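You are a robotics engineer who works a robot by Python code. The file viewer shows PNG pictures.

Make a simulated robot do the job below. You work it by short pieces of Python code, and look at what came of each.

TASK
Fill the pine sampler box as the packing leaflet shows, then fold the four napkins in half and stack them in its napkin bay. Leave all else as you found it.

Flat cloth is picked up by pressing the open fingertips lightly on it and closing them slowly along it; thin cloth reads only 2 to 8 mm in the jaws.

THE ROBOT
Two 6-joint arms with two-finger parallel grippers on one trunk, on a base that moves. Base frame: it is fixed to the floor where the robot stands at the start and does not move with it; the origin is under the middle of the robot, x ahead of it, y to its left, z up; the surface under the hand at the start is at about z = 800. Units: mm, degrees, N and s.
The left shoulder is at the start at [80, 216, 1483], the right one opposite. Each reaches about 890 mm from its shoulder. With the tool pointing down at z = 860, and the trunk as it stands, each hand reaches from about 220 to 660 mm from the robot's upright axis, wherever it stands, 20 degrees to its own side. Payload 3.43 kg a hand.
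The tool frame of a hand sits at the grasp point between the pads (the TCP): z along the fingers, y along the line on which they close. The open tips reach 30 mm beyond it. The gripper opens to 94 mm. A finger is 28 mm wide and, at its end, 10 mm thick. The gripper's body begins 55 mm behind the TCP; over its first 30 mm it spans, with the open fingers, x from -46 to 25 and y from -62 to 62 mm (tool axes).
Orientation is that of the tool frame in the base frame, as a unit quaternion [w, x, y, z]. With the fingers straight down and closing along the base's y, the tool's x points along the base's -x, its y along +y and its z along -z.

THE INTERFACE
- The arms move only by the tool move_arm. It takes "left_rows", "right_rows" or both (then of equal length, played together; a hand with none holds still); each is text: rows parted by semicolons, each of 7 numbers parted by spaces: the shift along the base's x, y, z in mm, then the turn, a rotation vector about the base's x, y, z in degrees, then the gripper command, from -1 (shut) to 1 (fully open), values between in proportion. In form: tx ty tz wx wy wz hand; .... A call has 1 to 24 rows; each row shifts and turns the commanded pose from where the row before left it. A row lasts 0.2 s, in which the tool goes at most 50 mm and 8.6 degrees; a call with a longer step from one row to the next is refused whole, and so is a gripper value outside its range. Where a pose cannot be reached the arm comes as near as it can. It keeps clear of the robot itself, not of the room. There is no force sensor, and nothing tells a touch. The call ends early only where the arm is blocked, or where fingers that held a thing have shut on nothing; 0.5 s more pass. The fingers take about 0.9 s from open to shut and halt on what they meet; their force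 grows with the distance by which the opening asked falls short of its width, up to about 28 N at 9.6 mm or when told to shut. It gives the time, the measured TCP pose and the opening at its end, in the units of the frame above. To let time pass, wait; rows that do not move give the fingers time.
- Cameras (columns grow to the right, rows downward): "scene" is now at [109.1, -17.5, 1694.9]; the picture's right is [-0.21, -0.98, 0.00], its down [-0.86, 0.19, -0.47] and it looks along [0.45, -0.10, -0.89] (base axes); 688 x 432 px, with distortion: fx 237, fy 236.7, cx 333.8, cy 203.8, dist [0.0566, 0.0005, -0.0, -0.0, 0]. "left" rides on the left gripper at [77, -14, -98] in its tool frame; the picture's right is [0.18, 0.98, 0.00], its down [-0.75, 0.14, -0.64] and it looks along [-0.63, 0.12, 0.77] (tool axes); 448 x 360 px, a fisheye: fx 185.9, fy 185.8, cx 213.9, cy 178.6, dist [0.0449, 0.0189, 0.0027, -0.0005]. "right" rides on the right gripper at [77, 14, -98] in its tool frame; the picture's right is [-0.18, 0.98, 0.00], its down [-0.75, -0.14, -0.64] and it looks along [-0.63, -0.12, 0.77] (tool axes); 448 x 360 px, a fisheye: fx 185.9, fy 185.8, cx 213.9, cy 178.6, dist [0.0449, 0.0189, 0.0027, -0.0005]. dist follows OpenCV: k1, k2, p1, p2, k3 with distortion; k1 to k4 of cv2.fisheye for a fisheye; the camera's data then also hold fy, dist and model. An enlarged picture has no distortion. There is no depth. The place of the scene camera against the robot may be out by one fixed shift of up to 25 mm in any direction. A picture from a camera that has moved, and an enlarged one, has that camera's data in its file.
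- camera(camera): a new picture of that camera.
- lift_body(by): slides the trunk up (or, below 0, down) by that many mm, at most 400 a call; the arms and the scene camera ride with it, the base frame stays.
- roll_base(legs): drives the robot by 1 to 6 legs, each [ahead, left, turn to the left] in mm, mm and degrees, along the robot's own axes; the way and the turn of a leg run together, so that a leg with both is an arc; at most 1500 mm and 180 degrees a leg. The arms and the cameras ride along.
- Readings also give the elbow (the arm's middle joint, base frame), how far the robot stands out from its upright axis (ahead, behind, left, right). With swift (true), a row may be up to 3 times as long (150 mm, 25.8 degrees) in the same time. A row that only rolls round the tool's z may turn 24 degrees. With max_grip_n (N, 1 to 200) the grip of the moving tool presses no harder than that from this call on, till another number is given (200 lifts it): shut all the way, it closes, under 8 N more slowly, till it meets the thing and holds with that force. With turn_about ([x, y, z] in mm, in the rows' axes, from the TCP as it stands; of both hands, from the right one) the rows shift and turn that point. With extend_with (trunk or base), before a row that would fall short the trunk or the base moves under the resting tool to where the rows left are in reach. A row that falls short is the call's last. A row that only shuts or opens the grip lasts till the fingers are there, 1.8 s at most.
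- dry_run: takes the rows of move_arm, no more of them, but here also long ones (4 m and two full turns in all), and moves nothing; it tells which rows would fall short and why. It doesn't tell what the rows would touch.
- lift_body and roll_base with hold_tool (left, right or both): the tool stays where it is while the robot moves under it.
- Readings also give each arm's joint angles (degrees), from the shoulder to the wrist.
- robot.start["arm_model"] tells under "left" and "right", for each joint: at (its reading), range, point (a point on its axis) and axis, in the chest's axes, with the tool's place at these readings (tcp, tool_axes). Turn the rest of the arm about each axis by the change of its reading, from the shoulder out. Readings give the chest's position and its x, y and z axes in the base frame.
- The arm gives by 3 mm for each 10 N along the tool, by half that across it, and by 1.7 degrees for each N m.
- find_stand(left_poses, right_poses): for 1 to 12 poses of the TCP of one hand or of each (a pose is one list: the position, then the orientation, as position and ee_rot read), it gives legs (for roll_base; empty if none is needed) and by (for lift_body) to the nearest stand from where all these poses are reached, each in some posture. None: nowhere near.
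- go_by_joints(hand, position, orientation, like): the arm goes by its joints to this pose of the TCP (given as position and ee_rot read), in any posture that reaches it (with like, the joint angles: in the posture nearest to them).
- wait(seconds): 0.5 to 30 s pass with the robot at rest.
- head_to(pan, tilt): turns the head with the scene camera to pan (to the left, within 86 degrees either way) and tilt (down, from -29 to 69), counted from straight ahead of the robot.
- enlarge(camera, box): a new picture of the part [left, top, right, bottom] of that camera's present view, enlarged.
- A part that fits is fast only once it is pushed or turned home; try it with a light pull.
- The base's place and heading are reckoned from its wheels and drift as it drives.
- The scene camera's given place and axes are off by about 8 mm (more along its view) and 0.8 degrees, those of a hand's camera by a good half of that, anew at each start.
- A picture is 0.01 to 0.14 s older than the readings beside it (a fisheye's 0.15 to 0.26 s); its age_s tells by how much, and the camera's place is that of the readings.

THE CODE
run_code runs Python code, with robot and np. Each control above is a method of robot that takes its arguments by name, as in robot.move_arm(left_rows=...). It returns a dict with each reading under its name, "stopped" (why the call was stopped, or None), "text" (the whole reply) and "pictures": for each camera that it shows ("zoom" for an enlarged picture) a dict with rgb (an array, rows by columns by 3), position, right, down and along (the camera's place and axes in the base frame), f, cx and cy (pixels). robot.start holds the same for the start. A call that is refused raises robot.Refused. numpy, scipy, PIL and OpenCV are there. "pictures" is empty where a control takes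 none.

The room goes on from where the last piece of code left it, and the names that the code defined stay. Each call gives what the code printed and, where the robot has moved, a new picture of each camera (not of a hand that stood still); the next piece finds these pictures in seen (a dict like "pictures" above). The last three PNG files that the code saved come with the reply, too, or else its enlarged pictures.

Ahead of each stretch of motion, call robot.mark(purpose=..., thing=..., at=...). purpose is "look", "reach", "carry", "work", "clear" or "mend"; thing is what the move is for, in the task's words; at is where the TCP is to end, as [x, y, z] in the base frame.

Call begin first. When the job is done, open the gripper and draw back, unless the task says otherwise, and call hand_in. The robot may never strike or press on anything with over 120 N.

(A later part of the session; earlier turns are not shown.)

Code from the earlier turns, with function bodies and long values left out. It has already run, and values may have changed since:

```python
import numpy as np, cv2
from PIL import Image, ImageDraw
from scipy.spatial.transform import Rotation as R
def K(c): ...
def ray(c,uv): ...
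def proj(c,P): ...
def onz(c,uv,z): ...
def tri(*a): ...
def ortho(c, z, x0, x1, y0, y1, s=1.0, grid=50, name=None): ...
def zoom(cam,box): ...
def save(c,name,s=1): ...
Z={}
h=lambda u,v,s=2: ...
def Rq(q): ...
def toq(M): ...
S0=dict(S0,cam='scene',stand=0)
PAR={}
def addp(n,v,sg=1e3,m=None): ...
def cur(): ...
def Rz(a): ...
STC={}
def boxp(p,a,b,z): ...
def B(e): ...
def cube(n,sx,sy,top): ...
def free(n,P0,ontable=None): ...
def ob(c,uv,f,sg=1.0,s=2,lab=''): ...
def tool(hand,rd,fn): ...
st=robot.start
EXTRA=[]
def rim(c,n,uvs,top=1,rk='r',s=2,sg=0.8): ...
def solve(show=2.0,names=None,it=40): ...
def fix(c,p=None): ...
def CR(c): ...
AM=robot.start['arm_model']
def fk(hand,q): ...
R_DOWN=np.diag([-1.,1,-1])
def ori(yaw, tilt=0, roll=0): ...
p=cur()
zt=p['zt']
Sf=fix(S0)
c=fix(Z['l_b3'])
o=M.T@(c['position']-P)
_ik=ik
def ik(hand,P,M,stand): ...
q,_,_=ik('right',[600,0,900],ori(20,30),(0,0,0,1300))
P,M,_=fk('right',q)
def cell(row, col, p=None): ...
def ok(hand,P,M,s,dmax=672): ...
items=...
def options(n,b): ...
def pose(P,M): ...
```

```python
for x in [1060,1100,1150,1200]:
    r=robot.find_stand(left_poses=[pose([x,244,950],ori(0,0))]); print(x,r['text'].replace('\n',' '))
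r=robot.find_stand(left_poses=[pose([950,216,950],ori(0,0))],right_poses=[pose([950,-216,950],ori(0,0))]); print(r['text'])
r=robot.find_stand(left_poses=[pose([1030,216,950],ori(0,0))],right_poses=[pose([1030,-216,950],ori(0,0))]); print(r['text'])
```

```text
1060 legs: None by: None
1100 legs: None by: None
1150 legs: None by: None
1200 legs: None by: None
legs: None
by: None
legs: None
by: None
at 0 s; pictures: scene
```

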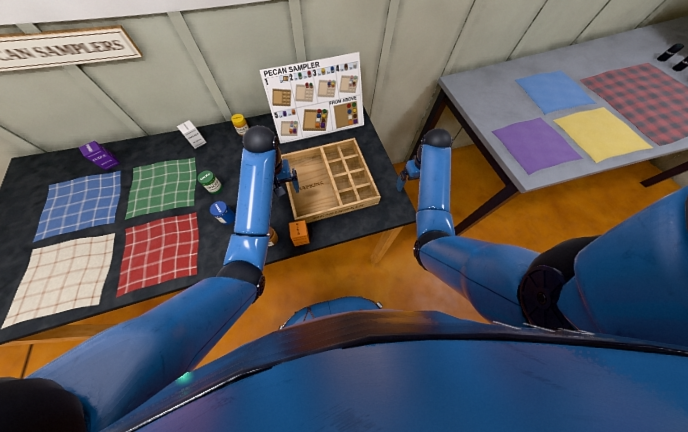

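```python
for x in [800,850,880,910,940]:
  for y in [150,600]:
    r=robot.find_stand(left_poses=[pose([x,y+200,950],ori(0,0))],right_poses=[pose([x,y-200,950],ori(0,0))]); print(x,y,r['text'].replace('\n',' '))
r=robot.dry_run(left_rows='200 300 -50 0 0 0 1'); print(r['text'])
```

```text
800 150 legs: [[225.0, 150.0, 0.0]] by: -100.0
800 600 legs: [[225.0, 525.0, 0.0]] by: -100.0
850 150 legs: [[225.0, 150.0, 0.0]] by: -100.0
850 600 legs: [[225.0, 525.0, 0.0]] by: -100.0
880 150 legs: [[225.0, 0.0, 0.0]] by: -200.0
880 600 legs: [[225.0, 450.0, 0.0]] by: -200.0
910 150 legs: [[225.0, 150.0, 0.0]] by: -200.0
910 600 legs: None by: None
940 150 legs: None by: None
940 600 legs: None by: None
left hand would fall short: row 1 (row 1: the arm is stretched; short by 57.0 mm and 0.0 degrees; the last pose is in reach with the trunk moved by -150.0 mm; with extend_with the robot looks for a place from which the rows are in reach)
at 0 s; pictures: scene
```

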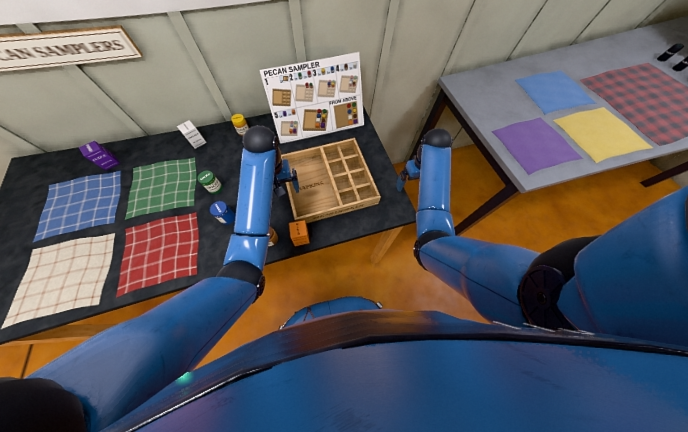

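```python
for b in [(195,60,-20),(195,100,-25),(195,130,-30),(190,160,-30),(200,80,-15)]:
    print(b)
    for n in items: print('   ',n,options(n,b))
```

```text
(195, 60, -20)
    gr {1343: 25, 1383: 20, 1423: 15, 1463: 25, 1503: 40}
    re {1423: 10, 1463: 5, 1503: 15}
    ho {1263: 25, 1303: 20, 1343: 20, 1383: 30, 1423: 40}
    bl {1423: 10, 1463: 5, 1503: 0}
    bu {1503: 5}
    wh {1343: 35, 1383: 35}
    or {}
(195, 100, -25)
    gr {1343: 25, 1383: 20, 1423: 20, 1463: 30}
    re {1423: 10, 1463: 5, 1503: 15}
    ho {1263: 25, 1303: 15, 1343: 15, 1383: 25, 1423: 35}
    bl {1423: 10, 1463: 5, 1503: 0}
    bu {1463: 35, 1503: 10}
    wh {1303: 45, 1343: 35, 1383: 25, 1423: 35}
    or {}
(195, 130, -30)
    gr {1343: 25, 1383: 20, 1423: 20, 1463: 30}
    re {1423: 10, 1463: 5, 1503: 15}
    ho {1263: 20, 1303: 15, 1343: 15, 1383: 20, 1423: 25, 1463: 45}
    bl {1463: 5, 1503: 0}
    bu {1463: 35, 1503: 10}
    wh {1303: 45, 1343: 35, 1383: 25, 1423: 30}
    or {1463: 15, 1503: 0}
(190, 160, -30)
    gr {1343: 25, 1383: 20, 1423: 30}
    re {1423: 10, 1463: 15, 1503: 25}
    ho {1223: 25, 1263: 15, 1303: 10, 1343: 15, 1383: 20, 1423: 30}
    bl {1463: 5, 1503: 10}
    bu {1463: 35, 1503: 25}
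    wh {1303: 40, 1343: 35, 1383: 20, 1423: 25}
    or {1463: 20, 1503: 0}
(200, 80, -15)
    gr {1343: 25, 1383: 20, 1423: 25, 1463: 40}
    re {1423: 15, 1463: 15, 1503: 25}
    ho {1263: 20, 1303: 20, 1343: 25, 1383: 35}
    bl {1423: 10, 1463: 5, 1503: 5}
    bu {1463: 35, 1503: 15}
    wh {1303: 40, 1343: 30, 1383: 35}
    or {}
at 0 s; pictures: none, as the robot has not moved
```

```python
RD=dict(robot.start); STAND=0
def upd(r):
    for k,v in r.items():
        if k not in('pictures','text'): RD[k]=v
    if r.get('stopped'): print('STOPPED',r['stopped']); print(r['text'])
    return r
def stand():
    x,y,a=RD['robot x, y, heading']; return (x,y,a,RD['chest position'][2])
def show():
    print({k:RD[k] for k in ['clock','left_position','left_gripper_width','left_joint angles','left_elbow','right_position','right_gripper_width','robot x, y, heading','chest position']})
def leg_to(x,y,a,frm=None):
    x0,y0,a0=frm or RD['robot x, y, heading']; d=(Rz(-a0)@[x-x0,y-y0,0])[:2]; t=np.radians(a-a0)
    if abs(t)>1e-4: d=np.linalg.solve(np.array([[np.sin(t),-(1-np.cos(t))],[1-np.cos(t),np.sin(t)]])/t,d)
    return [float(d[0]),float(d[1]),float(a-a0)]
def newstand():
    global STAND
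    prev=STAND; STAND=max([0]+list(STC))+1; STC[STAND]=np.array([*RD['robot x, y, heading'][:2],0.])
    addp(f'st{STAND}_x',0,20);addp(f'st{STAND}_y',0,20);addp(f'st{STAND}_a',0,2)
robot.mark(purpose='reach',thing='green spiced pecan tin',at=[731,375,890])
r=upd(robot.roll_base(legs=[leg_to(195,110,-27)])); print(r['text']); newstand()
r=upd(robot.lift_body(by=-60))
r=upd(robot.head_to(pan=18,tilt=62)); show()
```

```text
clock: 2.4
left_position: [692.3, -68.8, 1042.4]
left_ee_rot: [0.001, 0.241, 0.971, 0.0]
left_gripper_width: 94.1
left_joint angles: [-17.0, 20.1, 0.0, 93.1, 0.0, -113.2, 17.0]
left_elbow: [477.0, 148.0, 1156.0]
right_position: [455.9, -472.7, 951.0]
right_ee_rot: [0.001, 0.242, 0.97, 0.0]
right_gripper_width: 94.1
right_joint angles: [22.1, 16.8, 0.0, 81.5, 0.0, -98.2, -22.0]
right_elbow: [252.0, -228.0, 1147.0]
trunk travel left (down, up): [-815.0, 25.0]
robot x, y, heading: [192.8, 109.3, -28.0]
stands out: [570.0, 380.0, 380.0, 450.0]
chest position: [190.3, 107.4, 1483.2]
chest axes: [[0.8833, -0.4687, 0.0011], [0.4687, 0.8833, 0.0006], [-0.0013, 0.0, 1.0]]
head pan, tilt: [-12.4, 62.2]
{'clock': 5.0, 'left_position': [694.1, -68.7, 981.9], 'left_gripper_width': 94.1, 'left_joint angles': [-17.0, 20.2, 0.0, 93.1, 0.0, -113.3, 17.0], 'left_elbow': [477.0, 148.0, 1096.0], 'right_position': [457.5, -472.6, 890.2], 'right_gripper_width': 94.1, 'robot x, y, heading': [193.0, 109.3, -27.9], 'chest position': [192.4, 107.2, 1422.7]}
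at 5 s; pictures: scene, right, left
```

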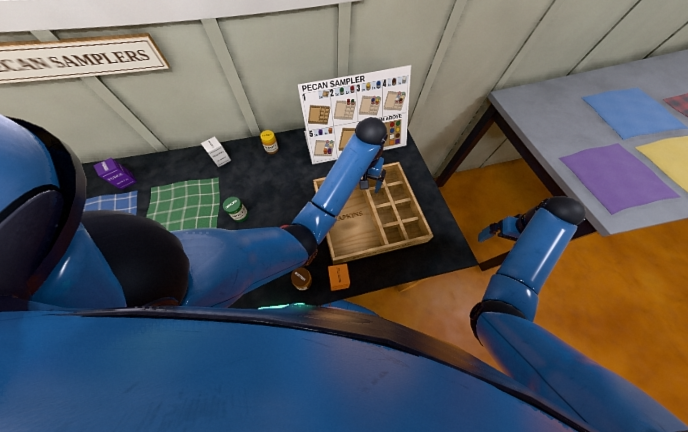

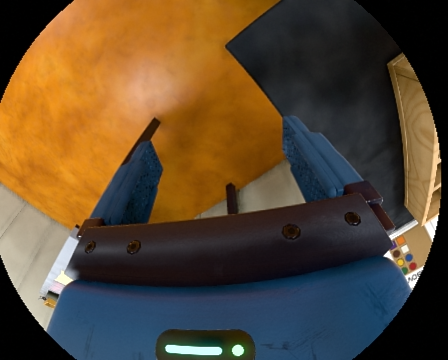

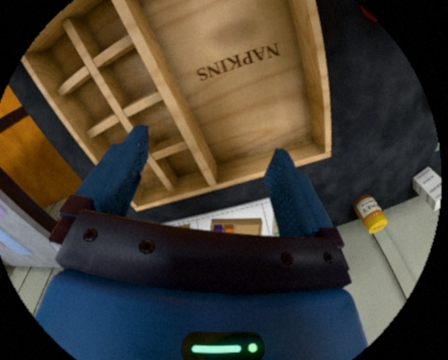

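```python
def tag(c,cam):
    c=dict(c,cam=cam,stand=STAND); c['rd']=dict(RD); return c
def zm(cam,box,name=None):
    c=tag(zoom(cam,[int(b) for b in box]),cam)
    if name: Z[name]=c
    return c
def snap(cam,name=None):
    c=tag(robot.camera(camera=cam)['pictures'][cam],cam)
    if name: Z[name]=c
    return c
def slabs(p):
    t,td,c,ca,W,H,Hd,Hf,tm=[p[k] for k in 't td c ca W H Hd Hf tm'.split()]; L=2*t+4*ca+3*td; m=t+2*c+td
    S=[(0,t,0,W,0,H),(L-t,L,0,W,0,H),(t,L-t,0,t,0,H),(t,L-t,W-t,W,0,H),(t,L-t,m,m+tm,0,H),(t,L-t,t+c,t+c+td,0,Hd)]
    for i in range(3):
        a=t+ca+i*(ca+td); S+=[(a,a+td,t,t+c,0,Hd),(a,a+td,t+c+td,m,0,Hd)]
    return np.array(S)
def edges(p):
    S=slabs(p);E=[]
    for a0,a1,b0,b1,_,z in S:
        if a1-a0>b1-b0: E+=[((a0,b0,z),(a1,b0,z)),((a0,b1,z),(a1,b1,z))]
        else: E+=[((a0,b0,z),(a0,b1,z)),((a1,b0,z),(a1,b1,z))]
    return np.array(E)
def b2w(p,Q): return np.array(Q)@Rz(p['yaw']).T+[p['ox'],p['oy'],p['zt']]
def w2b(p,P): return (np.array(P)-[p['ox'],p['oy'],p['zt']])@Rz(p['yaw'])
def line(im,c,A,B_,col,s,n=12):
    P=np.linspace(A,B_,n); q=(P-c['position'])@CR(c)[2]
    if c.get('model')!='fisheye' and (q<5).any(): return
    uv=(proj(c,P)+.5)*s-.5
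    if np.abs(uv).max()<2e4: cv2.polylines(im,[np.round(uv*16).astype(np.int32)],False,col,1,cv2.LINE_AA,4)
def circ(im,c,C,r,col,s):
    a=np.linspace(0,2*np.pi,40);P=np.array(C)+np.c_[r*np.cos(a),r*np.sin(a),0*a]
    if c.get('model')!='fisheye' and ((P-c['position'])@CR(c)[2]<5).any(): return
    uv=(proj(c,P)+.5)*s-.5
    if np.abs(uv).max()<2e4: cv2.polylines(im,[np.round(uv*16).astype(np.int32)],False,col,1,cv2.LINE_AA,4)
ONTABLE={'gr','re','bl','ho','bu','wh','pu','br'}
def overlay(c,name,s=2,extra=None,box=True):
    p=cur();cc=fix(c);im=cv2.resize(c['rgb'],None,fx=s,fy=s,interpolation=cv2.INTER_CUBIC)
    if box:
        for A,B_ in edges(p): line(im,cc,b2w(p,A),b2w(p,B_),(0,255,255),s)
    for n in ONTABLE:
        if n+'r' in p: circ(im,cc,[p[n+'x'],p[n+'y'],p['zt']+p[n+'h']],p[n+'r'],(255,0,255),s);circ(im,cc,[p[n+'x'],p[n+'y'],p['zt']],p[n+'rb'],(255,0,255),s)
        else:
            sq=[(1,1),(1,-1),(-1,-1),(-1,1),(1,1)]
            for i in range(4):
                for t in (0,1): line(im,cc,cube(n,*sq[i],t)(p),cube(n,*sq[i+1],t)(p),(255,0,255),s)
    if extra: extra(im,cc,s)
    Image.fromarray(im).save(name)
overlay(zm('left',[90,20,335,215],'l1a'),'a.png')
overlay(zm('left',[340,150,445,245],'l1b'),'b.png')
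overlay(zm('scene',[190,120,450,300],'s1a'),'c.png')
print(Z['l1a']['f'])
```

```text
230.3
at 5 s; pictures: a.png, b.png, c.png
```

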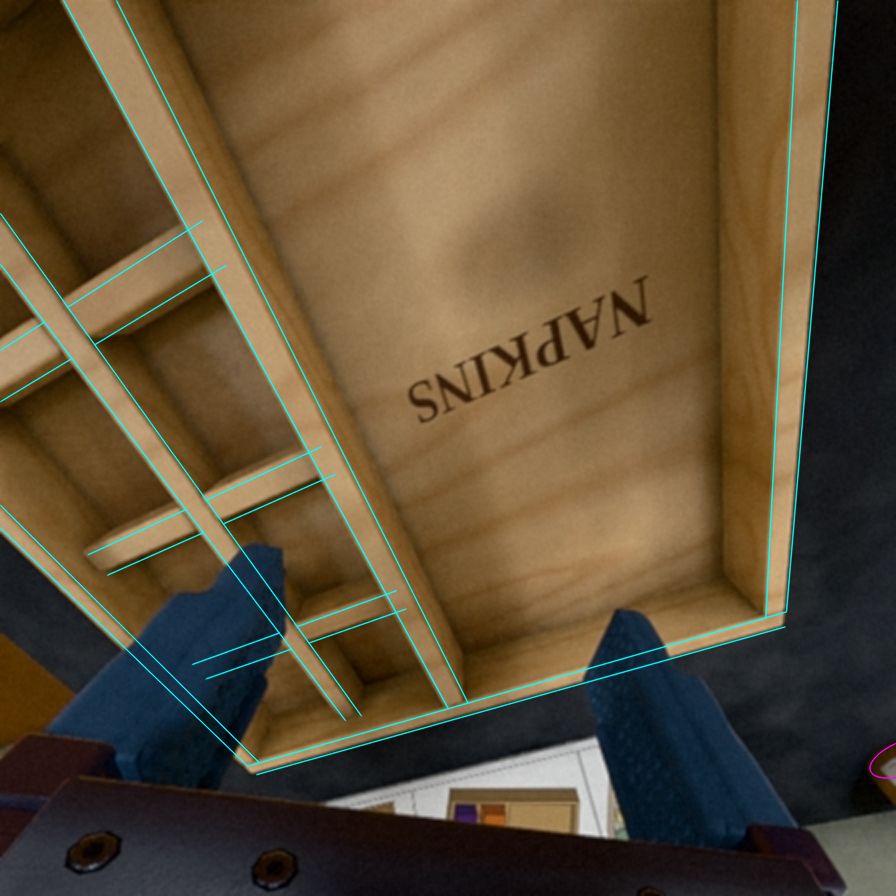

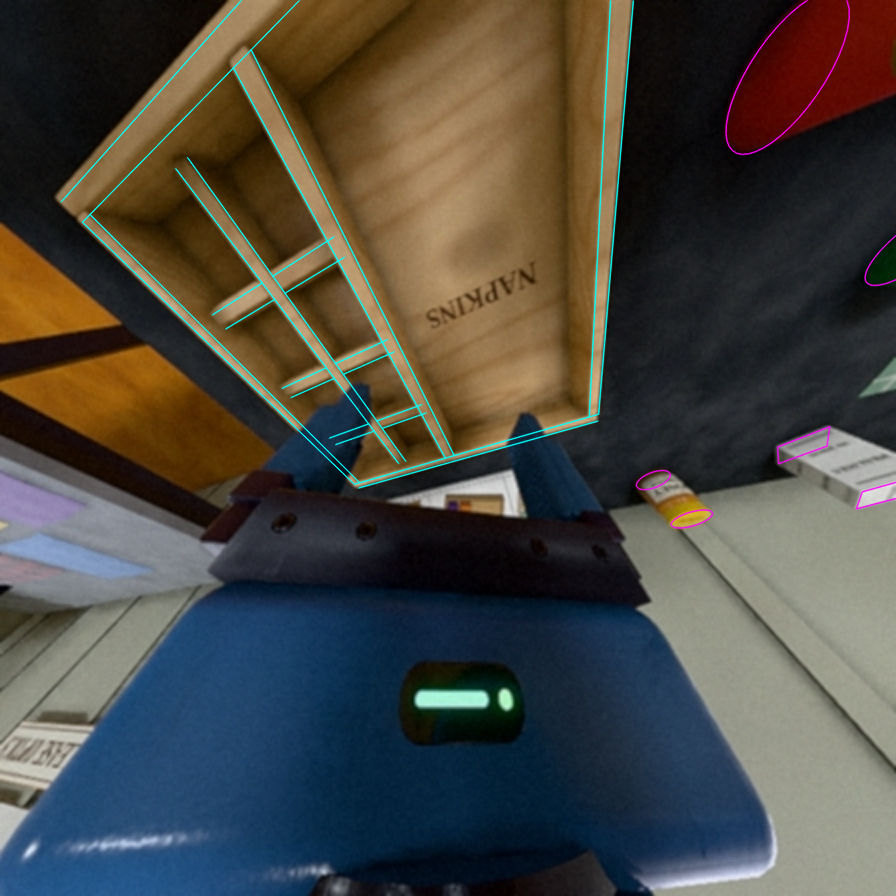

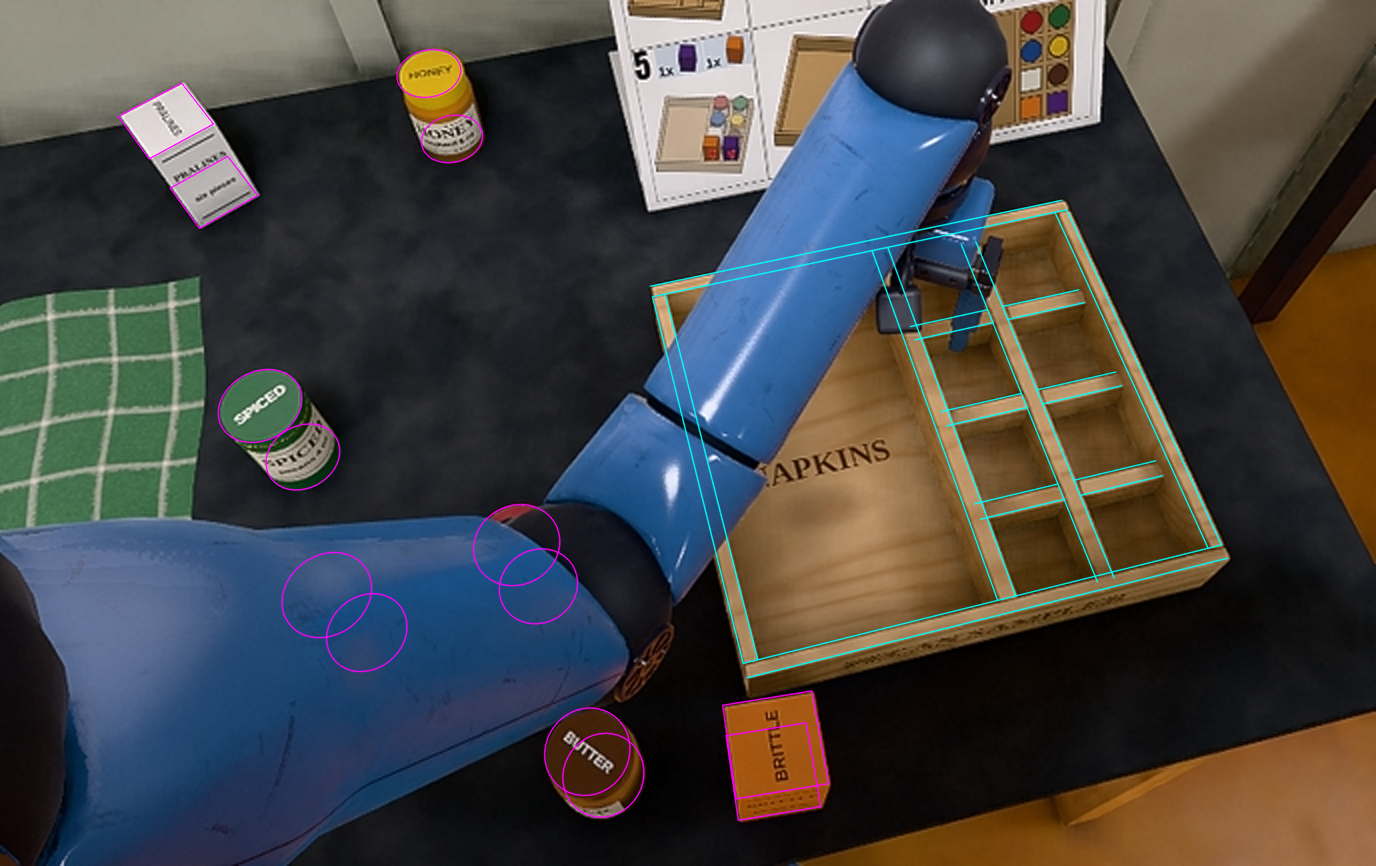

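```python
from scipy.ndimage import map_coordinates, gaussian_filter
def visible(p,cpos,Q,extra=()):
    o=w2b(p,cpos); S=np.array(list(slabs(p))+list(extra)); D=o-Q; D=np.where(np.abs(D)<1e-9,1e-9,D)
    lo=S[:,[0,2,4]]+0.3;hi=S[:,[1,3,5]]-0.3
    t0=(lo[None]-Q[:,None])/D[:,None];t1=(hi[None]-Q[:,None])/D[:,None]
    tn=np.minimum(t0,t1).max(2);tf=np.maximum(t0,t1).min(2)
    return ~((tf>np.maximum(tn,0))&(tn<1)).any(1)
def woody(rgb):
    r,g,b=rgb[...,0],rgb[...,1],rgb[...,2]; return (r>70)&(g>0.62*r)&(g<0.93*r)&(b<0.9*g)&(b>0.3*r)
def match_edges(c,rng=5,step=12,p=None,minc=5):
    p=p or cur();cc=fix(c,p);E=edges(p);img=c['rgb'].astype(float);G=gaussian_filter(img.mean(2),0.7);Hh,Ww=G.shape;out=[]
    for i,(A,B_) in enumerate(E):
        n=max(2,int(np.linalg.norm(B_-A)/step));ts=(np.arange(n)+.5)/n;Q=A+ts[:,None]*(B_-A)
        inw=(E[i^1][0]-A);inw/=np.linalg.norm(inw);dirn=(B_-A)/np.linalg.norm(B_-A)
        vis=visible(p,cc['position'],Q)&visible(p,cc['position'],Q-inw*2+[0,0,.5])&visible(p,cc['position'],Q+inw*2)
        for t,q,v in zip(ts,Q,vis):
            Pw=b2w(p,[q,q+dirn,q+inw*5])
            if not v or ((Pw[0]-cc['position'])@CR(cc)[2])<15: continue
            u,u2,u3=proj(cc,Pw);tg=(u2-u)/np.linalg.norm(u2-u);nn=np.array([-tg[1],tg[0]]);wpx=(u3-u)@nn
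            if wpx<0: nn=-nn;wpx=-wpx
            if not(8<u[0]<Ww-8 and 8<u[1]<Hh-8) or wpx<1.5: continue
            ss=np.arange(-rng-1,rng+1.01,0.25);pts=u+ss[:,None,None]*nn+np.arange(-2,3)[None,:,None]*tg
            pr=map_coordinates(G,[pts[...,1],pts[...,0]],order=1,mode='nearest').mean(1);g=np.gradient(pr,0.25);k=np.argmax(g[4:-4])+4
            if g[k]<minc or k<=4 or k>=len(ss)-5: continue
            w=np.maximum(g[k-4:k+5]-0.6*g[k],0);s0=(ss[k-4:k+5]*w).sum()/w.sum()
            ui=u+nn*(s0+min(wpx,2.5));uo=u+nn*(s0-2.5)
            ci=img[int(np.clip(ui[1],0,Hh-1)),int(np.clip(ui[0],0,Ww-1))];co=img[int(np.clip(uo[1],0,Hh-1)),int(np.clip(uo[0],0,Ww-1))]
            if not woody(ci) or not(co[0]>co[1]>co[2] or np.ptp(co)<18): continue
            out.append((i,t,*(u+nn*s0),*nn))
    return np.array(out)
def edge_res(c,m,p,cc=None):
    E=edges(p);i=m[:,0].astype(int);Q=E[i,0]+m[:,1:2]*(E[i,1]-E[i,0]);return ((proj(cc or fix(c,p),b2w(p,Q))-m[:,2:4])*m[:,4:6]).sum(1)
EDG={}
def add_edges(name,sg=1.5,rng=5):
    c=Z[name];m=match_edges(c,rng);EDG[name]=(c,m,sg);print(name,len(m),'rms',edge_res(c,m,cur()).std().round(2))
EXTRA.append(lambda p:np.concatenate([edge_res(c,m,p)/sg for c,m,sg in EDG.values()]) if EDG else np.zeros(0))
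for i in range(3): addp(f'scene_s{i}',0,12)
def _fix0(c,p=None):
    p=p or cur(); cam=c['cam']; M=CR(c)
    dp=np.array([p[f'{cam}_p{i}'] for i in range(3)]); dr=np.array([p[f'{cam}_r{i}'] for i in range(3)])
    pos=np.array(c['position'])+M.T@dp; M2=R.from_rotvec(np.radians(dr)).as_matrix()@M
    if cam=='scene': pos=pos+Rz(c['rd']['robot x, y, heading'][2] if 'rd' in c else 0)@[p[f'scene_s{i}'] for i in range(3)]
    st=c.get('stand',0)
    if st:
        Rs=Rz(p[f'st{st}_a']); cen=STC[st]; pos=Rs@(pos-cen)+cen+[p[f'st{st}_x'],p[f'st{st}_y'],0]; M2=M2@Rs.T
    return dict(c,position=pos,right=M2[0],down=M2[1],along=M2[2])
for i in range(3): PAR[f'scene_p{i}'][2]=[5,5,8][i]
snap('left','l1raw');snap('right','r1raw')
for it in range(2):
    for n in ['s_box','l_b1','l_b2','l_b3','r_b1','r_box','l1a','l1b','l1raw','s1a','r1raw']: add_edges(n,rng=4 if it==0 else 3)
    if it==0:
        ob('l1b',(857,509),cube('wh',1,-1,1));ob('l1b',(831,426),cube('wh',-1,1,0));ob('l1b',(777,447),cube('wh',-1,-1,0))
        for uv,a in [((184,82),(1,-1,1)),((120,117),(1,1,1)),((199,228),(-1,1,0)),((259,195),(-1,-1,0))]: ob('s1a',uv,cube('wh',*a))
        for uv,a in [((723,705),(1,1,1)),((813,691),(1,-1,1)),((738,821),(-1,1,0)),((821,807),(-1,-1,0))]: ob('s1a',uv,cube('br',*a))
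    solve(3)
```

```text
s_box 340 rms 0.53
l_b1 174 rms 0.72
l_b2 45 rms 1.07
l_b3 73 rms 0.78
r_b1 60 rms 1.1
r_box 93 rms 0.46
l1a 197 rms 1.58
l1b 211 rms 1.21
l1raw 241 rms 1.42
s1a 271 rms 1.13
r1raw 39 rms 0.69
it 1 rms 0.7811824933876785 extra 0.38723494364961736 t 0.9714939594268799
   l_b3(380, 585) [3.  0.3]
   r_b1(569, 655) [-3.  1.]
scene_p0=-9.63±1.40, scene_r0=0.58±0.08, scene_p1=2.69±3.04, scene_r1=0.27±0.09, scene_p2=0.89±5.52, scene_r2=0.12±0.08, left_p0=2.27±0.44, left_r0=0.21±0.06, left_p1=-0.98±1.26, left_r1=-0.15±0.07, left_p2=4.29±2.24, left_r2=0.42±0.07, right_p0=-2.22±0.53, right_r0=-0.52±0.13, right_p1=5.55±1.31, right_r1=0.35±0.10, right_p2=9.69±2.27, right_r2=-0.41±0.10, ox=511.68±1.22, oy=-281.57±0.48, yaw=4.30±0.09, zt=806.83±2.51, W=344.94±0.62, t=9.95±0.09, td=12.42±0.12, H=57.44±0.67, Hd=39.42±0.67, Hf=10.50±0.72, c=65.08±0.15, ca=65.25±0.17, wt=14.11±0.43, brx=434.20±1.23, bry=53.00±0.49, bra=-0.71±0.23, brw=56.66±0.30, brh=93.28±1.05, n2x=662.73±1.97, n2y=454.93±1.52, tipy=49.20±0.81, tipz=28.14±2.00, tm=12.72±0.17, pux=954.03±2.64, puy=806.14±2.58, pua=29.49±0.34, puw=56.33±0.36, puh=93.77±0.43, whx=1005.50±2.41, why=453.92±1.62, wha=29.47±0.39, whw=56.41±0.40, whh=93.43±0.57, n3x=905.27±2.51, n3y=710.60±2.29, n4x=898.82±2.54, n4y=756.49±2.42, grx=730.00±2.11, gry=373.61±1.33, grh=87.24±1.48, grr=29.40±0.27, grrb=28.46±0.92, blx=579.72±1.59, bly=326.50±1.04, blh=87.41±0.72, blr=29.13±0.18, blrb=29.01±0.50, rex=593.66±1.69, rey=200.64±1.04, reh=87.00±1.55, rer=28.94±0.31, rerb=28.89±0.83, hox=1030.28±2.34, hoy=242.71±1.22, hoh=83.03±0.67, hor=26.79±0.19, horb=27.78±0.57, bux=451.27±1.32, buy=168.16±0.77, buh=84.03±1.39, bur=26.50±0.21, burb=27.97±0.42, st1_x=1.57±0.46, st1_y=0.33±0.63, st1_a=0.11±0.04, scene_s0=1.13±1.24, scene_s1=-1.31±1.02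, scene_s2=-9.96±6.46
s_box 341 rms 0.46
l_b1 174 rms 0.45
l_b2 45 rms 0.73
l_b3 73 rms 0.45
r_b1 59 rms 0.62
r_box 94 rms 0.34
l1a 208 rms 0.39
l1b 239 rms 0.4
l1raw 240 rms 0.27
s1a 271 rms 0.44
r1raw 38 rms 0.58
it 1 rms 0.7834486428526035 extra 0.36536070944683424 t 0.9684984683990479
   l_b3(380, 585) [3.  0.3]
   r_b1(569, 655) [-3.  1.]
scene_p0=-10.00±1.39, scene_r0=0.62±0.07, scene_p1=2.14±3.01, scene_r1=0.24±0.09, scene_p2=1.37±5.49, scene_r2=0.12±0.08, left_p0=2.29±0.44, left_r0=0.18±0.05, left_p1=-0.90±1.26, left_r1=-0.15±0.07, left_p2=4.38±2.25, left_r2=0.43±0.07, right_p0=-2.27±0.53, right_r0=-0.54±0.13, right_p1=5.52±1.31, right_r1=0.33±0.10, right_p2=9.96±2.27, right_r2=-0.41±0.10, ox=511.72±1.22, oy=-281.65±0.48, yaw=4.30±0.09, zt=806.68±2.51, W=344.97±0.61, t=9.92±0.08, td=12.39±0.12, H=57.47±0.67, Hd=39.47±0.67, Hf=10.52±0.72, c=65.11±0.15, ca=65.25±0.17, wt=14.09±0.43, brx=434.18±1.23, bry=53.00±0.49, bra=-0.71±0.23, brw=56.66±0.30, brh=93.43±1.05, n2x=662.63±1.96, n2y=454.80±1.51, tipy=49.14±0.81, tipz=28.15±1.99, tm=12.71±0.17, pux=953.67±2.62, puy=805.60±2.55, pua=29.46±0.34, puw=56.29±0.36, puh=93.72±0.43, whx=1005.12±2.39, why=453.61±1.61, wha=29.46±0.39, whw=56.37±0.40, whh=93.43±0.57, n3x=904.93±2.49, n3y=710.16±2.26, n4x=898.48±2.53, n4y=756.02±2.39, grx=729.88±2.11, gry=373.46±1.33, grh=87.27±1.48, grr=29.38±0.27, grrb=28.46±0.92, blx=579.67±1.59, bly=326.43±1.04, blh=87.49±0.72, blr=29.11±0.18, blrb=29.00±0.50, rex=593.63±1.69, rey=200.63±1.04, reh=87.06±1.55, rer=28.93±0.31, rerb=28.89±0.83, hox=1029.88±2.32, hoy=242.50±1.21, hoh=83.05±0.67, hor=26.76±0.19, horb=27.75±0.57, bux=451.25±1.32, buy=168.14±0.77, buh=84.18±1.39, bur=26.50±0.21, burb=27.96±0.42, st1_x=1.40±0.44, st1_y=0.29±0.63, st1_a=0.11±0.04, scene_s0=0.92±1.24, scene_s1=-1.21±1.00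, scene_s2=-9.51±6.43
at 5 s; pictures: none, as the robot has not moved
```

```python
from scipy.spatial.transform import Slerp
def w2r(P,M=None):
    p=cur()
    if not STAND: return (np.array(P,float),M)
    Rs=Rz(p[f'st{STAND}_a']);cen=STC[STAND]
    return Rs.T@(np.array(P,float)-cen-[p[f'st{STAND}_x'],p[f'st{STAND}_y'],0])+cen,(None if M is None else Rs.T@M)
def r2w(P,M=None,stn=None,p=None):
    p=p or cur(); stn=STAND if stn is None else stn
    if not stn: return (np.array(P,float),M)
    Rs=Rz(p[f'st{stn}_a']);cen=STC[stn]
    return Rs@(np.array(P,float)-cen)+cen+[p[f'st{stn}_x'],p[f'st{stn}_y'],0],(None if M is None else Rs@M)
def now(hand): return r2w(RD[hand+'_position'],Rq(RD[hand+'_ee_rot']))
GRIP={'left':1.0,'right':1.0}
gw=lambda w:float(np.clip(2*w/94.-1,-1,1))
def dense(hand,wps,rad):
    P0,M0=now(hand); W=[(P0,M0,GRIP[hand])]
    for w in wps:
        W.append((np.array(w[0],float),w[1] if w[1] is not None else W[-1][1],w[2] if len(w)>2 and w[2] is not None else W[-1][2]))
    V=np.array([np.r_[P,R.from_matrix(M@M0.T).as_rotvec(degrees=True),g] for P,M,g in W]); out=[V[0]];U=[0.]
    ln=lambda d:max(np.linalg.norm(d[:3]),np.linalg.norm(d[3:6])*5.6,1e-6)
    for i in range(1,len(V)):
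        if i<len(V)-1:
            rr=rad[i-1] if hasattr(rad,'__len__') else rad
            f0=min(0.5 if i>1 else 0.8,rr/ln(V[i]-V[i-1]));f1=min(0.5 if i<len(V)-2 else 0.8,rr/ln(V[i+1]-V[i]))
            A=V[i]+(V[i-1]-V[i])*f0;C=V[i]+(V[i+1]-V[i])*f1
            for t in np.linspace(0,1,20): out.append((1-t)**2*A+2*t*(1-t)*V[i]+t*t*C);U.append(i-f0+t*(f0+f1)+1e-9*len(U))
        else: out.append(V[i]);U.append(float(i))
    U=np.array(U);out=np.array(out);uu=np.linspace(0,len(V)-1,400)
    return np.array([np.interp(uu,U,out[:,k]) for k in range(7)]).T,M0
def plan(paths,rad=60,vmax=46,v0=20,v1=12,acc=16):
    D={hd:dense(hd,w,rad) for hd,w in paths.items()}
    ds=np.max([np.maximum(np.linalg.norm(np.diff(d[:,:3],axis=0),axis=1),np.linalg.norm(np.diff(d[:,3:6],axis=0),axis=1)*5.8) for d,_ in D.values()],axis=0)+1e-6
    s=np.r_[0,np.cumsum(ds)];sm=(s[1:]+s[:-1])/2
    v=np.minimum(vmax,np.minimum(np.sqrt(v0**2*0.3+2*acc*sm),np.sqrt(v1**2*0.3+2*acc*0.6*(s[-1]-sm))))
    T=np.r_[0,np.cumsum(ds/v)];n=max(1,int(np.ceil(T[-1])));tt=np.linspace(0,T[-1],n+1);out={}
    for hd,(d,M0) in D.items():
        X=np.array([np.interp(tt,T,d[:,k]) for k in range(7)]).T
        out[hd]=[(x[:3],R.from_rotvec(x[3:6],degrees=True).as_matrix()@M0,x[6]) for x in X]
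    return out
def torows(seq):
    rows=[];S=[w2r(P,M)+(g,) for P,M,g in seq]
    for (P0,M0,_),(P1,M1,g) in zip(S[:-1],S[1:]):
        rows.append(' '.join(f'{v:.2f}' for v in np.r_[P1-P0,R.from_matrix(M1@M0.T).as_rotvec(degrees=True)])+f' {np.clip(g,-1,1):.3f}')
    return rows
def check(pl,s=None):
    for hd,seq in pl.items():
        Q=[ik(hd,*w2r(P,M),s or stand()) for P,M,g in seq]
        if any(q[0] is None for q in Q): print(hd,'UNREACHABLE',[round(q[1]) for q in Q]);continue
        q=np.array([x[0] for x in Q]);print(hd,len(seq)-1,'rows dmax %.0f'%max(x[1] for x in Q),'elbow low',min((x[2] for x in Q),key=lambda e:e[2]),'qmin',q.min(0),'qmax',q.max(0))
def run(pl,dry=False,**kw):
    rows={hd:torows(seq) for hd,seq in pl.items()};n=len(next(iter(rows.values())))
    if dry:
        if n>24: print('long',n)
        print(robot.dry_run(**{hd+'_rows':';'.join(r[:24]) for hd,r in rows.items()})['text']);return
    for i in range(0,n,24):
        r=upd(robot.move_arm(**{hd+'_rows':';'.join(x[i:i+24]) for hd,x in rows.items()},**kw))
        for hd in pl: GRIP[hd]=float(pl[hd][min(i+24,n)][2])
        if r['stopped']: raise RuntimeError('stopped')
    for hd,seq in pl.items():
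        P,M=now(hd);print(hd,'at',P,'err',P-seq[-1][0],'rot',R.from_matrix(M@seq[-1][1].T).as_rotvec(degrees=True),'w',RD[hd+'_gripper_width'])
    return r
def grip(**kw):
    ex={k:kw.pop(k) for k in list(kw) if k not in('left','right')}
    r=upd(robot.move_arm(**{hd+'_rows':f'0 0 0 0 0 0 {g:.3f}' for hd,g in kw.items()},**ex));GRIP.update(kw)
    print({hd:RD[hd+'_gripper_width'] for hd in kw});return r
def gpose(n,yaw,tilt,depth=15):
    p=cur();M=ori(yaw,tilt);G=np.array([p[n+'x'],p[n+'y'],p['zt']+p[n+'h']-depth]);return G-14*M[:,2],M
UP=np.array([0,0,1.])
def mark(purpose,thing,P): robot.mark(purpose=purpose,thing=thing,at=[float(round(v,1)) for v in w2r(P)[0]])
P,M=gpose('gr',15,20)
pl=plan({'left':[(P+95*UP-12*M[:,2],M),(P,M)]},rad=55);check(pl);run(pl,dry=True)
for x in pl['left']: print(x[0])
C=cell(0,0);M2=ori(-40.7,20)
for z in (0,60,110): print(ik('left',C+UP*(72+z)-14*M2[:,2],M2,stand()))
```

```text
left 14 rows dmax 524 elbow low [ 360.9  261.6 1058.3] qmin [ -17.2   -7.8    0.    92.8   -4.5 -114.5   -2.3] qmax [ 45.1  20.4   0.  126.5   0.8 -81.4  17.3]
every row is in reach
[695.8 -67.4 981.9]
[696.9 -48.5 982.6]
[699.  -13.6 983.9]
[701.6  32.  985.6]
[704.3  77.9 987.4]
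[706.9 123.8 989.1]
[709.6 169.7 990.8]
[712.3 215.5 992.5]
[714.9 261.4 994.3]
[717.6 307.3 996. ]
[720.5 351.8 988.6]
[722.9 370.9 954.9]
[724.  371.9 924.4]
[724.8 372.1 903.5]
[725.3 372.2 892.1]
(array([-22.1,  37.6,   0. ,  47.6,  -3.5, -65.5,  10.2]), np.float64(652.3188181085145), array([ 525.3,   70.4, 1158.3]))
(array([-22.1,  36.3,   0. ,  60.8,  -3.3, -77.4,   9.5]), np.float64(624.3356968665532), array([ 521.2,   75.2, 1152.4]))
(array([-22.1,  37.1,   0. ,  68.4,  -3.2, -85.7,   9. ]), np.float64(604.5861510030153), array([ 523.6,   72.3, 1155.9]))
at 5 s; pictures: scene
```

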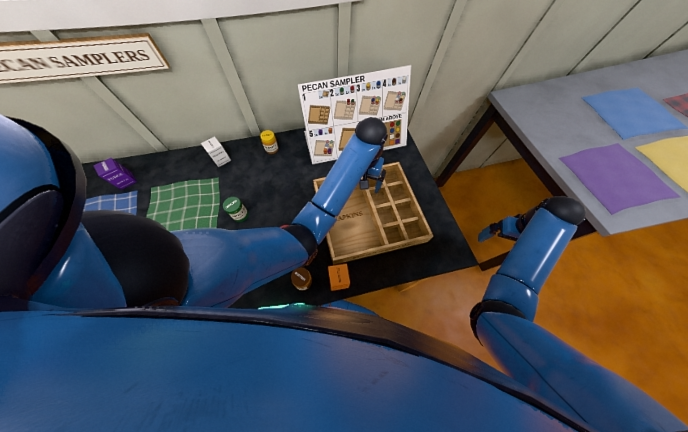

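```python
mark('reach','green spiced pecan tin',P);run(pl);show()
overlay(zm('left',[120,60,320,230],'l2a'),'a.png')
overlay(snap('left','l2raw'),'b.png')
```

```text
left at [724.6 372.3 891.8] err [-0.7  0.1 -0.3] rot [ 0.1 -0.1 -0.3] w 94.1
{'clock': 8.3, 'left_position': [723.7, 371.0, 891.8], 'left_gripper_width': 94.1, 'left_joint angles': [45.5, -7.8, 0.0, 109.1, 0.9, -81.2, -3.0], 'left_elbow': [352.0, 257.0, 1059.0], 'right_position': [457.5, -472.4, 890.2], 'right_gripper_width': 94.1, 'robot x, y, heading': [193.0, 109.3, -27.9], 'chest position': [192.4, 107.3, 1422.7]}
at 8 s; pictures: scene, left, a.png, b.png
```

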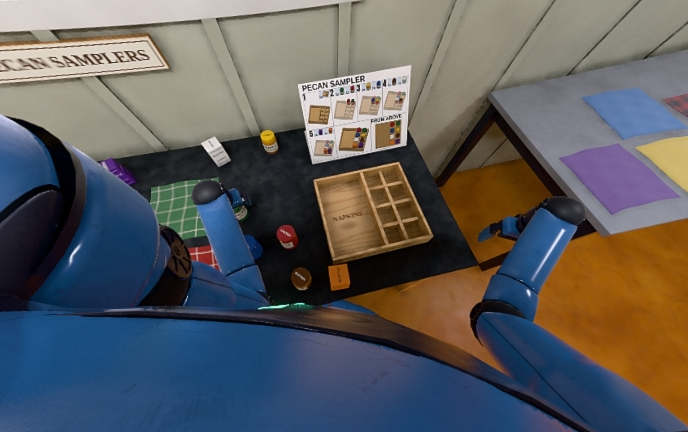

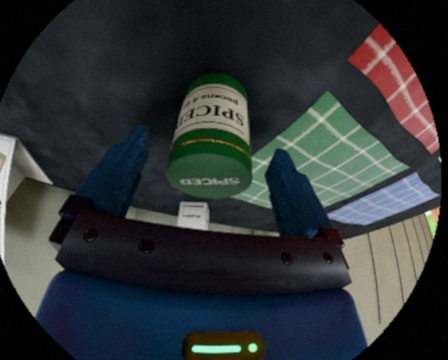

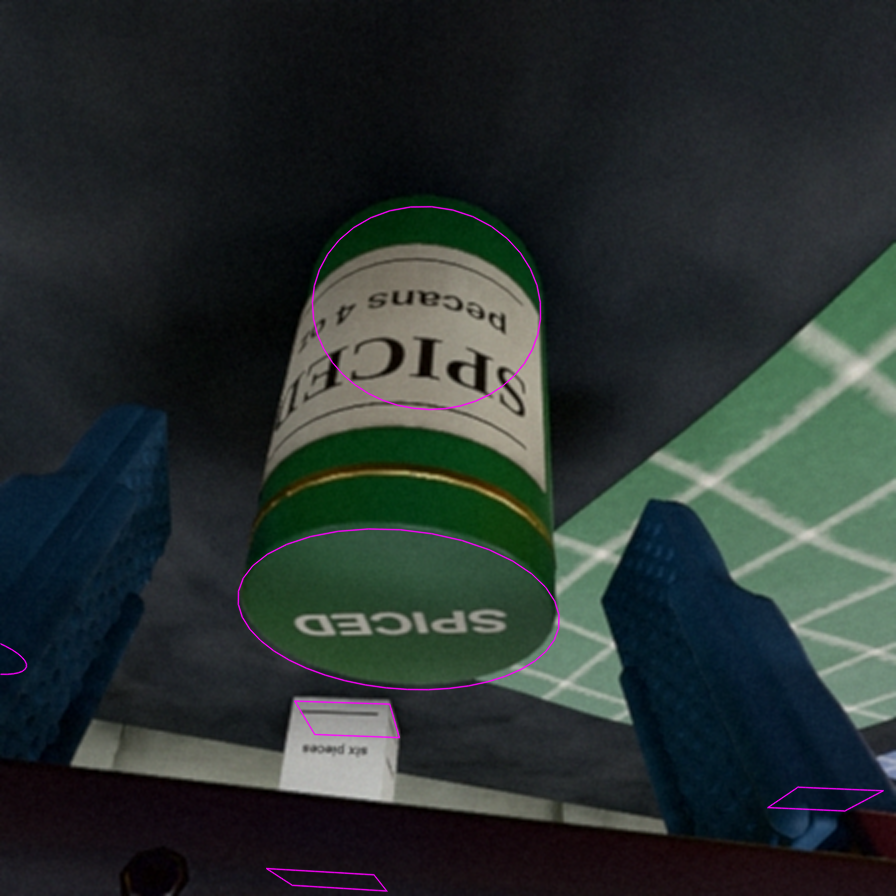

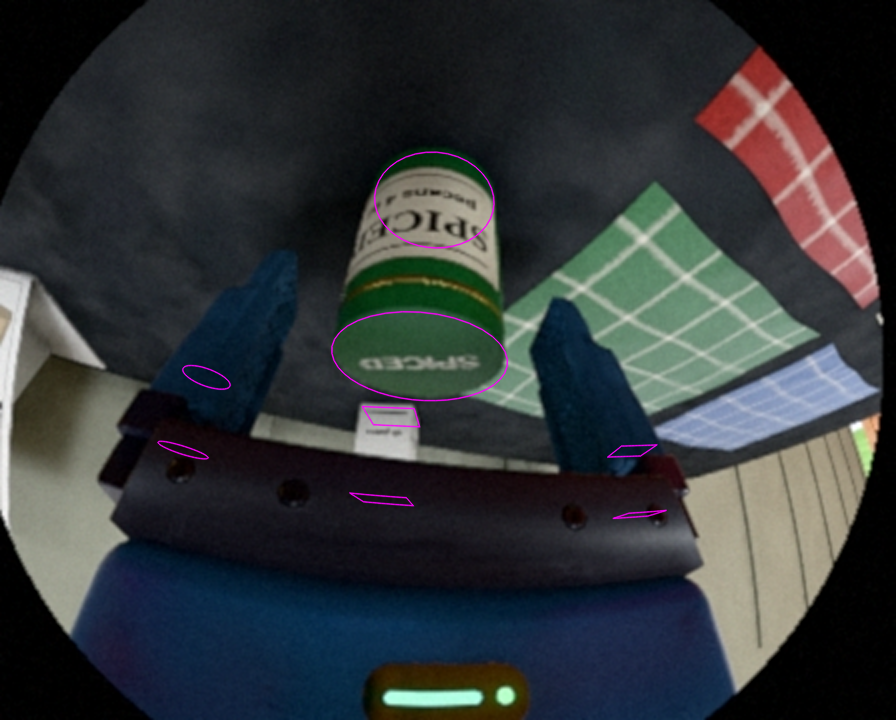

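```python
rim('l2a','gr',[(240,595),(262,556),(320,530),(390,524),(470,537),(535,573),(556,615),(535,655),(480,679),(410,685),(330,670),(268,638)])
rim('l2a','gr',[(330,238),(365,206),(420,193),(475,204),(518,238)],0,'rb')
ob('l2a',(292,697),cube('wh',-1,-1,0));ob('l2a',(390,698),cube('wh',-1,1,0))
ob('l2raw',(655,181),free('n2',[0,0],1));ob('l2raw',(821,334),free('n5',[655,700],1));ob('l_far',(688,218),free('n5',[655,700],1))
ob('l_far',(258,162),free('n2',[0,0],1))
zm('scene',[270,150,445,300],'s2a');add_edges('s2a')
rim('s1a','gr',[(219,412),(232,383),(267,369),(295,381),(302,402),(285,432),(252,443),(226,432)])
solve(3,['left','zt','gr','o','yaw','st','tip','H'])
overlay(Z['s2a'],'a.png')
grip(left=-1)
overlay(zm('left',[120,60,320,230],'l2b'),'b.png')
```

```text
s2a 364 rms 0.7
it 2 rms 0.7903332877243048 extra 0.3873978051975424 t 1.6539058685302734
   l_b3(380, 585) [3.1 0.3]
   r_b1(569, 655) [-3.1  1. ]
left_p0=2.20±0.41, left_r0=0.20±0.05, left_p1=-2.08±1.01, left_r1=-0.16±0.05, left_p2=7.96±1.13, left_r2=0.44±0.05, ox=513.38±0.77, oy=-281.96±0.45, yaw=4.32±0.06, zt=802.62±1.51, H=57.62±0.54, Hd=39.60±0.55, Hf=10.58±0.63, tipy=48.19±0.55, tipz=29.22±1.76, grx=731.51±1.06, gry=374.41±0.74, grh=88.26±0.67, grr=28.82±0.16, grrb=28.84±0.46, st1_x=1.88±0.31, st1_y=1.00±0.42, st1_a=0.10±0.03
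{'left': 57.1}
at 10 s; pictures: scene, left, a.png, b.png
```

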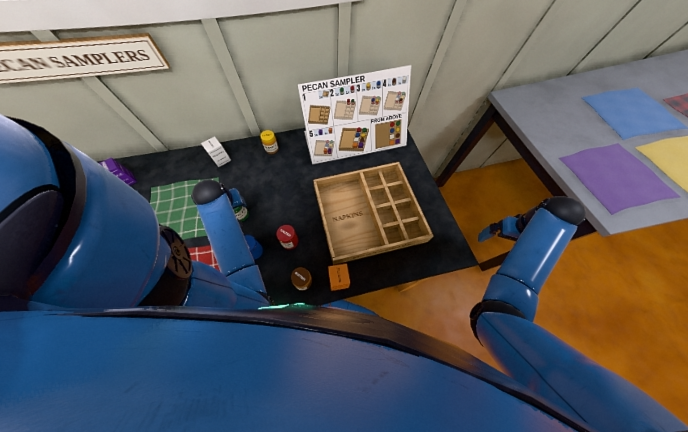

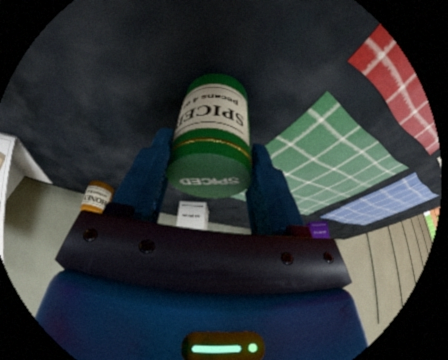

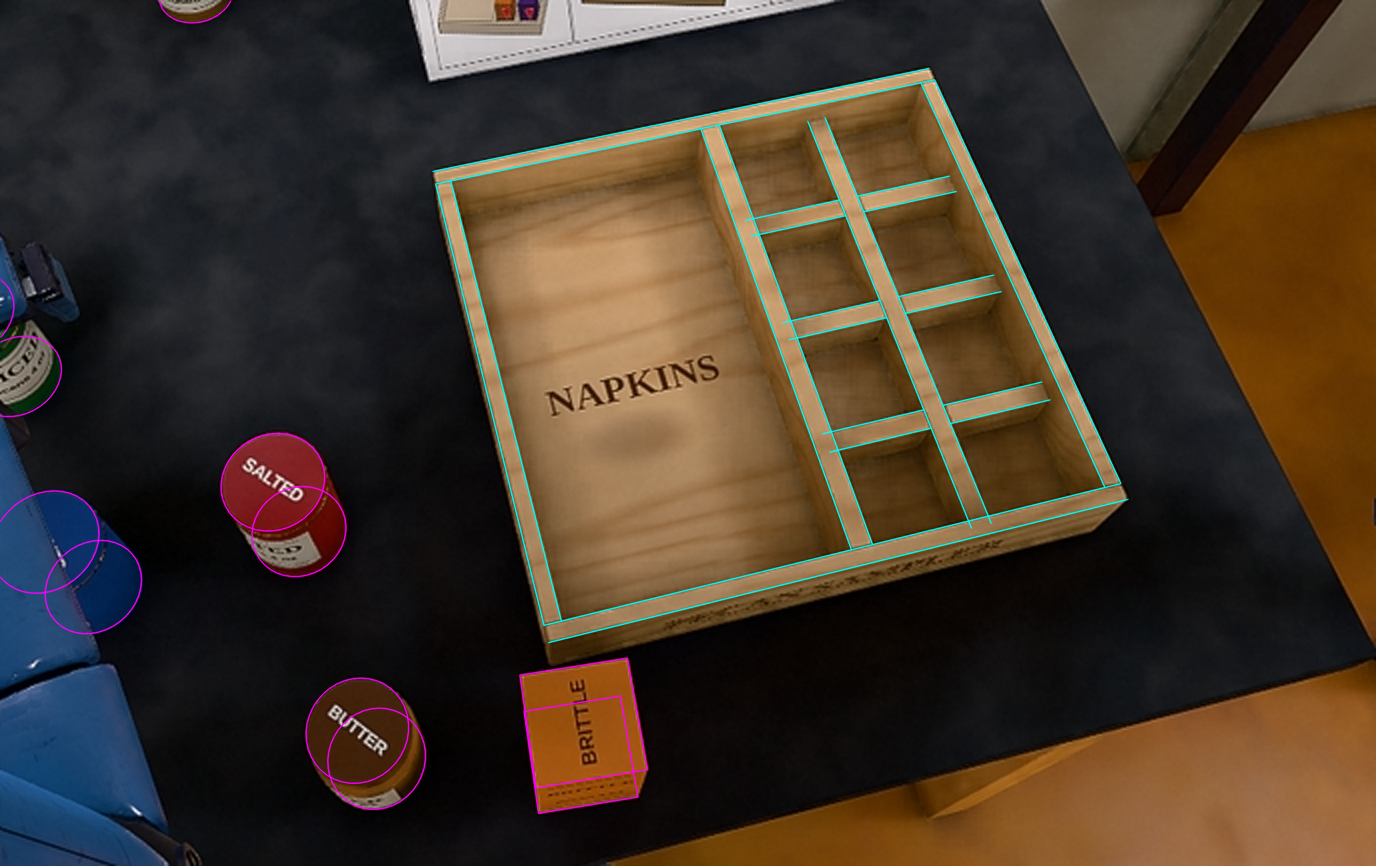

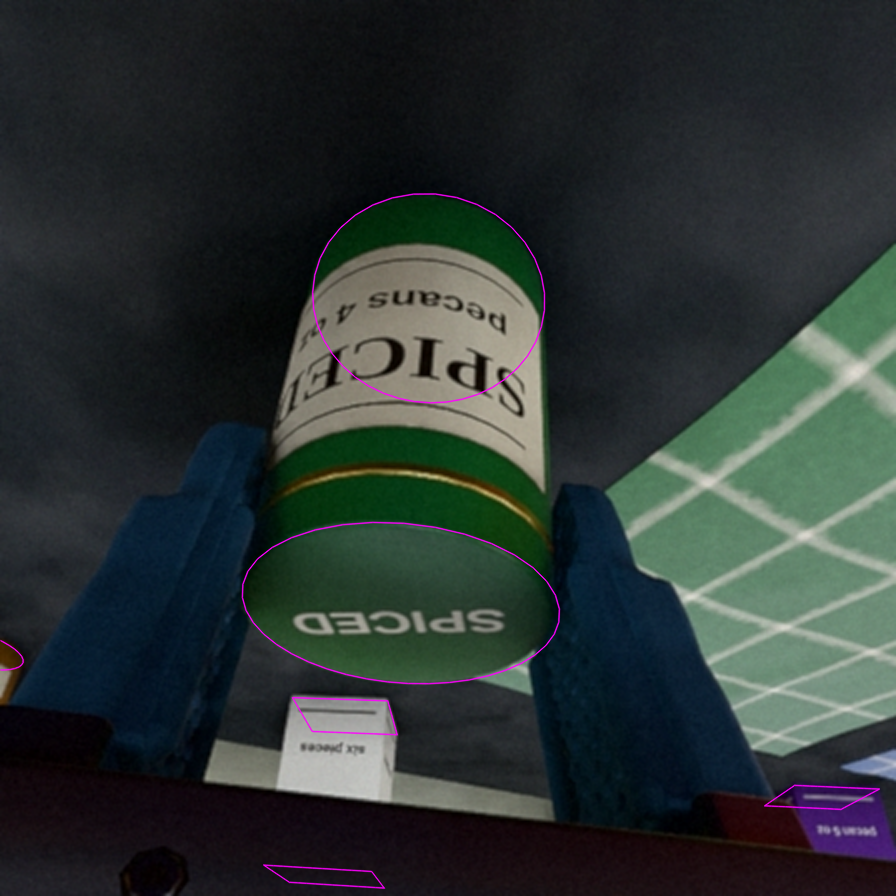

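```python
HELD={}
def hold(hand,n):
    p=cur();P,M=now(hand);Bt=M.T@(np.array([p[n+'x'],p[n+'y'],p['zt']])-P);print('bottom in tool',Bt);Bt[1]=0
    yaw=np.degrees(np.arctan2(M[1,1],M[0,1]))-90
    HELD[hand]=dict(n=n,B=Bt,M=M,yaw=yaw,h=p[n+'h']);ONTABLE.discard(n)
def at(hand,Bw,yaw):
    H=HELD[hand];M=Rz(yaw-H['yaw'])@H['M'];return np.array(Bw)-M@H['B'],M
def heldov(hand,c,rc=None):
    def f(im,cc,s):
        p=cur();H=HELD[hand];n=H['n'];P,M=r2w(c['rd'][hand+'_position'],Rq(c['rd'][hand+'_ee_rot']),c['stand']);Bw=P+M@H['B'];U=M@H['M'].T
        if n+'r' in p:
            circ(im,cc,Bw,p[n+'rb'],(255,0,255),s);circ(im,cc,Bw+U[:,2]*H['h'],p[n+'r'],(255,0,255),s)
        else:
            sq=[(1,1),(1,-1),(-1,-1),(-1,1),(1,1)];Y=U@Rz(H['yaw'])
            for i in range(4):
                for t in (0,H['h']): line(im,cc,Bw+Y@[sq[i][0]*28.25,sq[i][1]*28.25,t],Bw+Y@[sq[i+1][0]*28.25,sq[i+1][1]*28.25,t],(255,0,255),s)
        if rc: print('bottom - cell (box axes)',(Bw-cell(*rc))@Rz(p['yaw']))
    return f
hold('left','gr')
P0,M0=now('left');C=cell(0,0);Ph,Mh=at('left',C+60*UP,-40.7)
pl=plan({'left':[(P0+105*UP,M0),(Ph+35*UP,Mh),(Ph,Mh)]},rad=[70,30]);check(pl)
mark('carry','green spiced pecan tin',at('left',C,-40.7)[0]);run(pl)
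c=zm('left',[110,20,330,215],'l3a');overlay(c,'a.png',extra=heldov('left',c,(0,0)))
c=zm('scene',[340,140,430,215],'s3a');overlay(c,'b.png',extra=heldov('left',c))
```

```text
bottom in tool [24.7 -0.1 86.3]
left 18 rows dmax 624 elbow low [ 368.1  263.5 1058.3] qmin [ -22.4   -8.     0.    61.1   -5.5 -101.    -2.2] qmax [ 45.   36.2   0.  125.7   0.7 -77.4  14.1]
left at [ 781.  -214.4  961.9] err [ 0.7  0.2 -0.8] rot [ 0.3  0.1 -0.2] w 57.1
bottom - cell (box axes) [ 0.5  0.6 59.2]
at 14 s; pictures: scene, left, a.png, b.png
```

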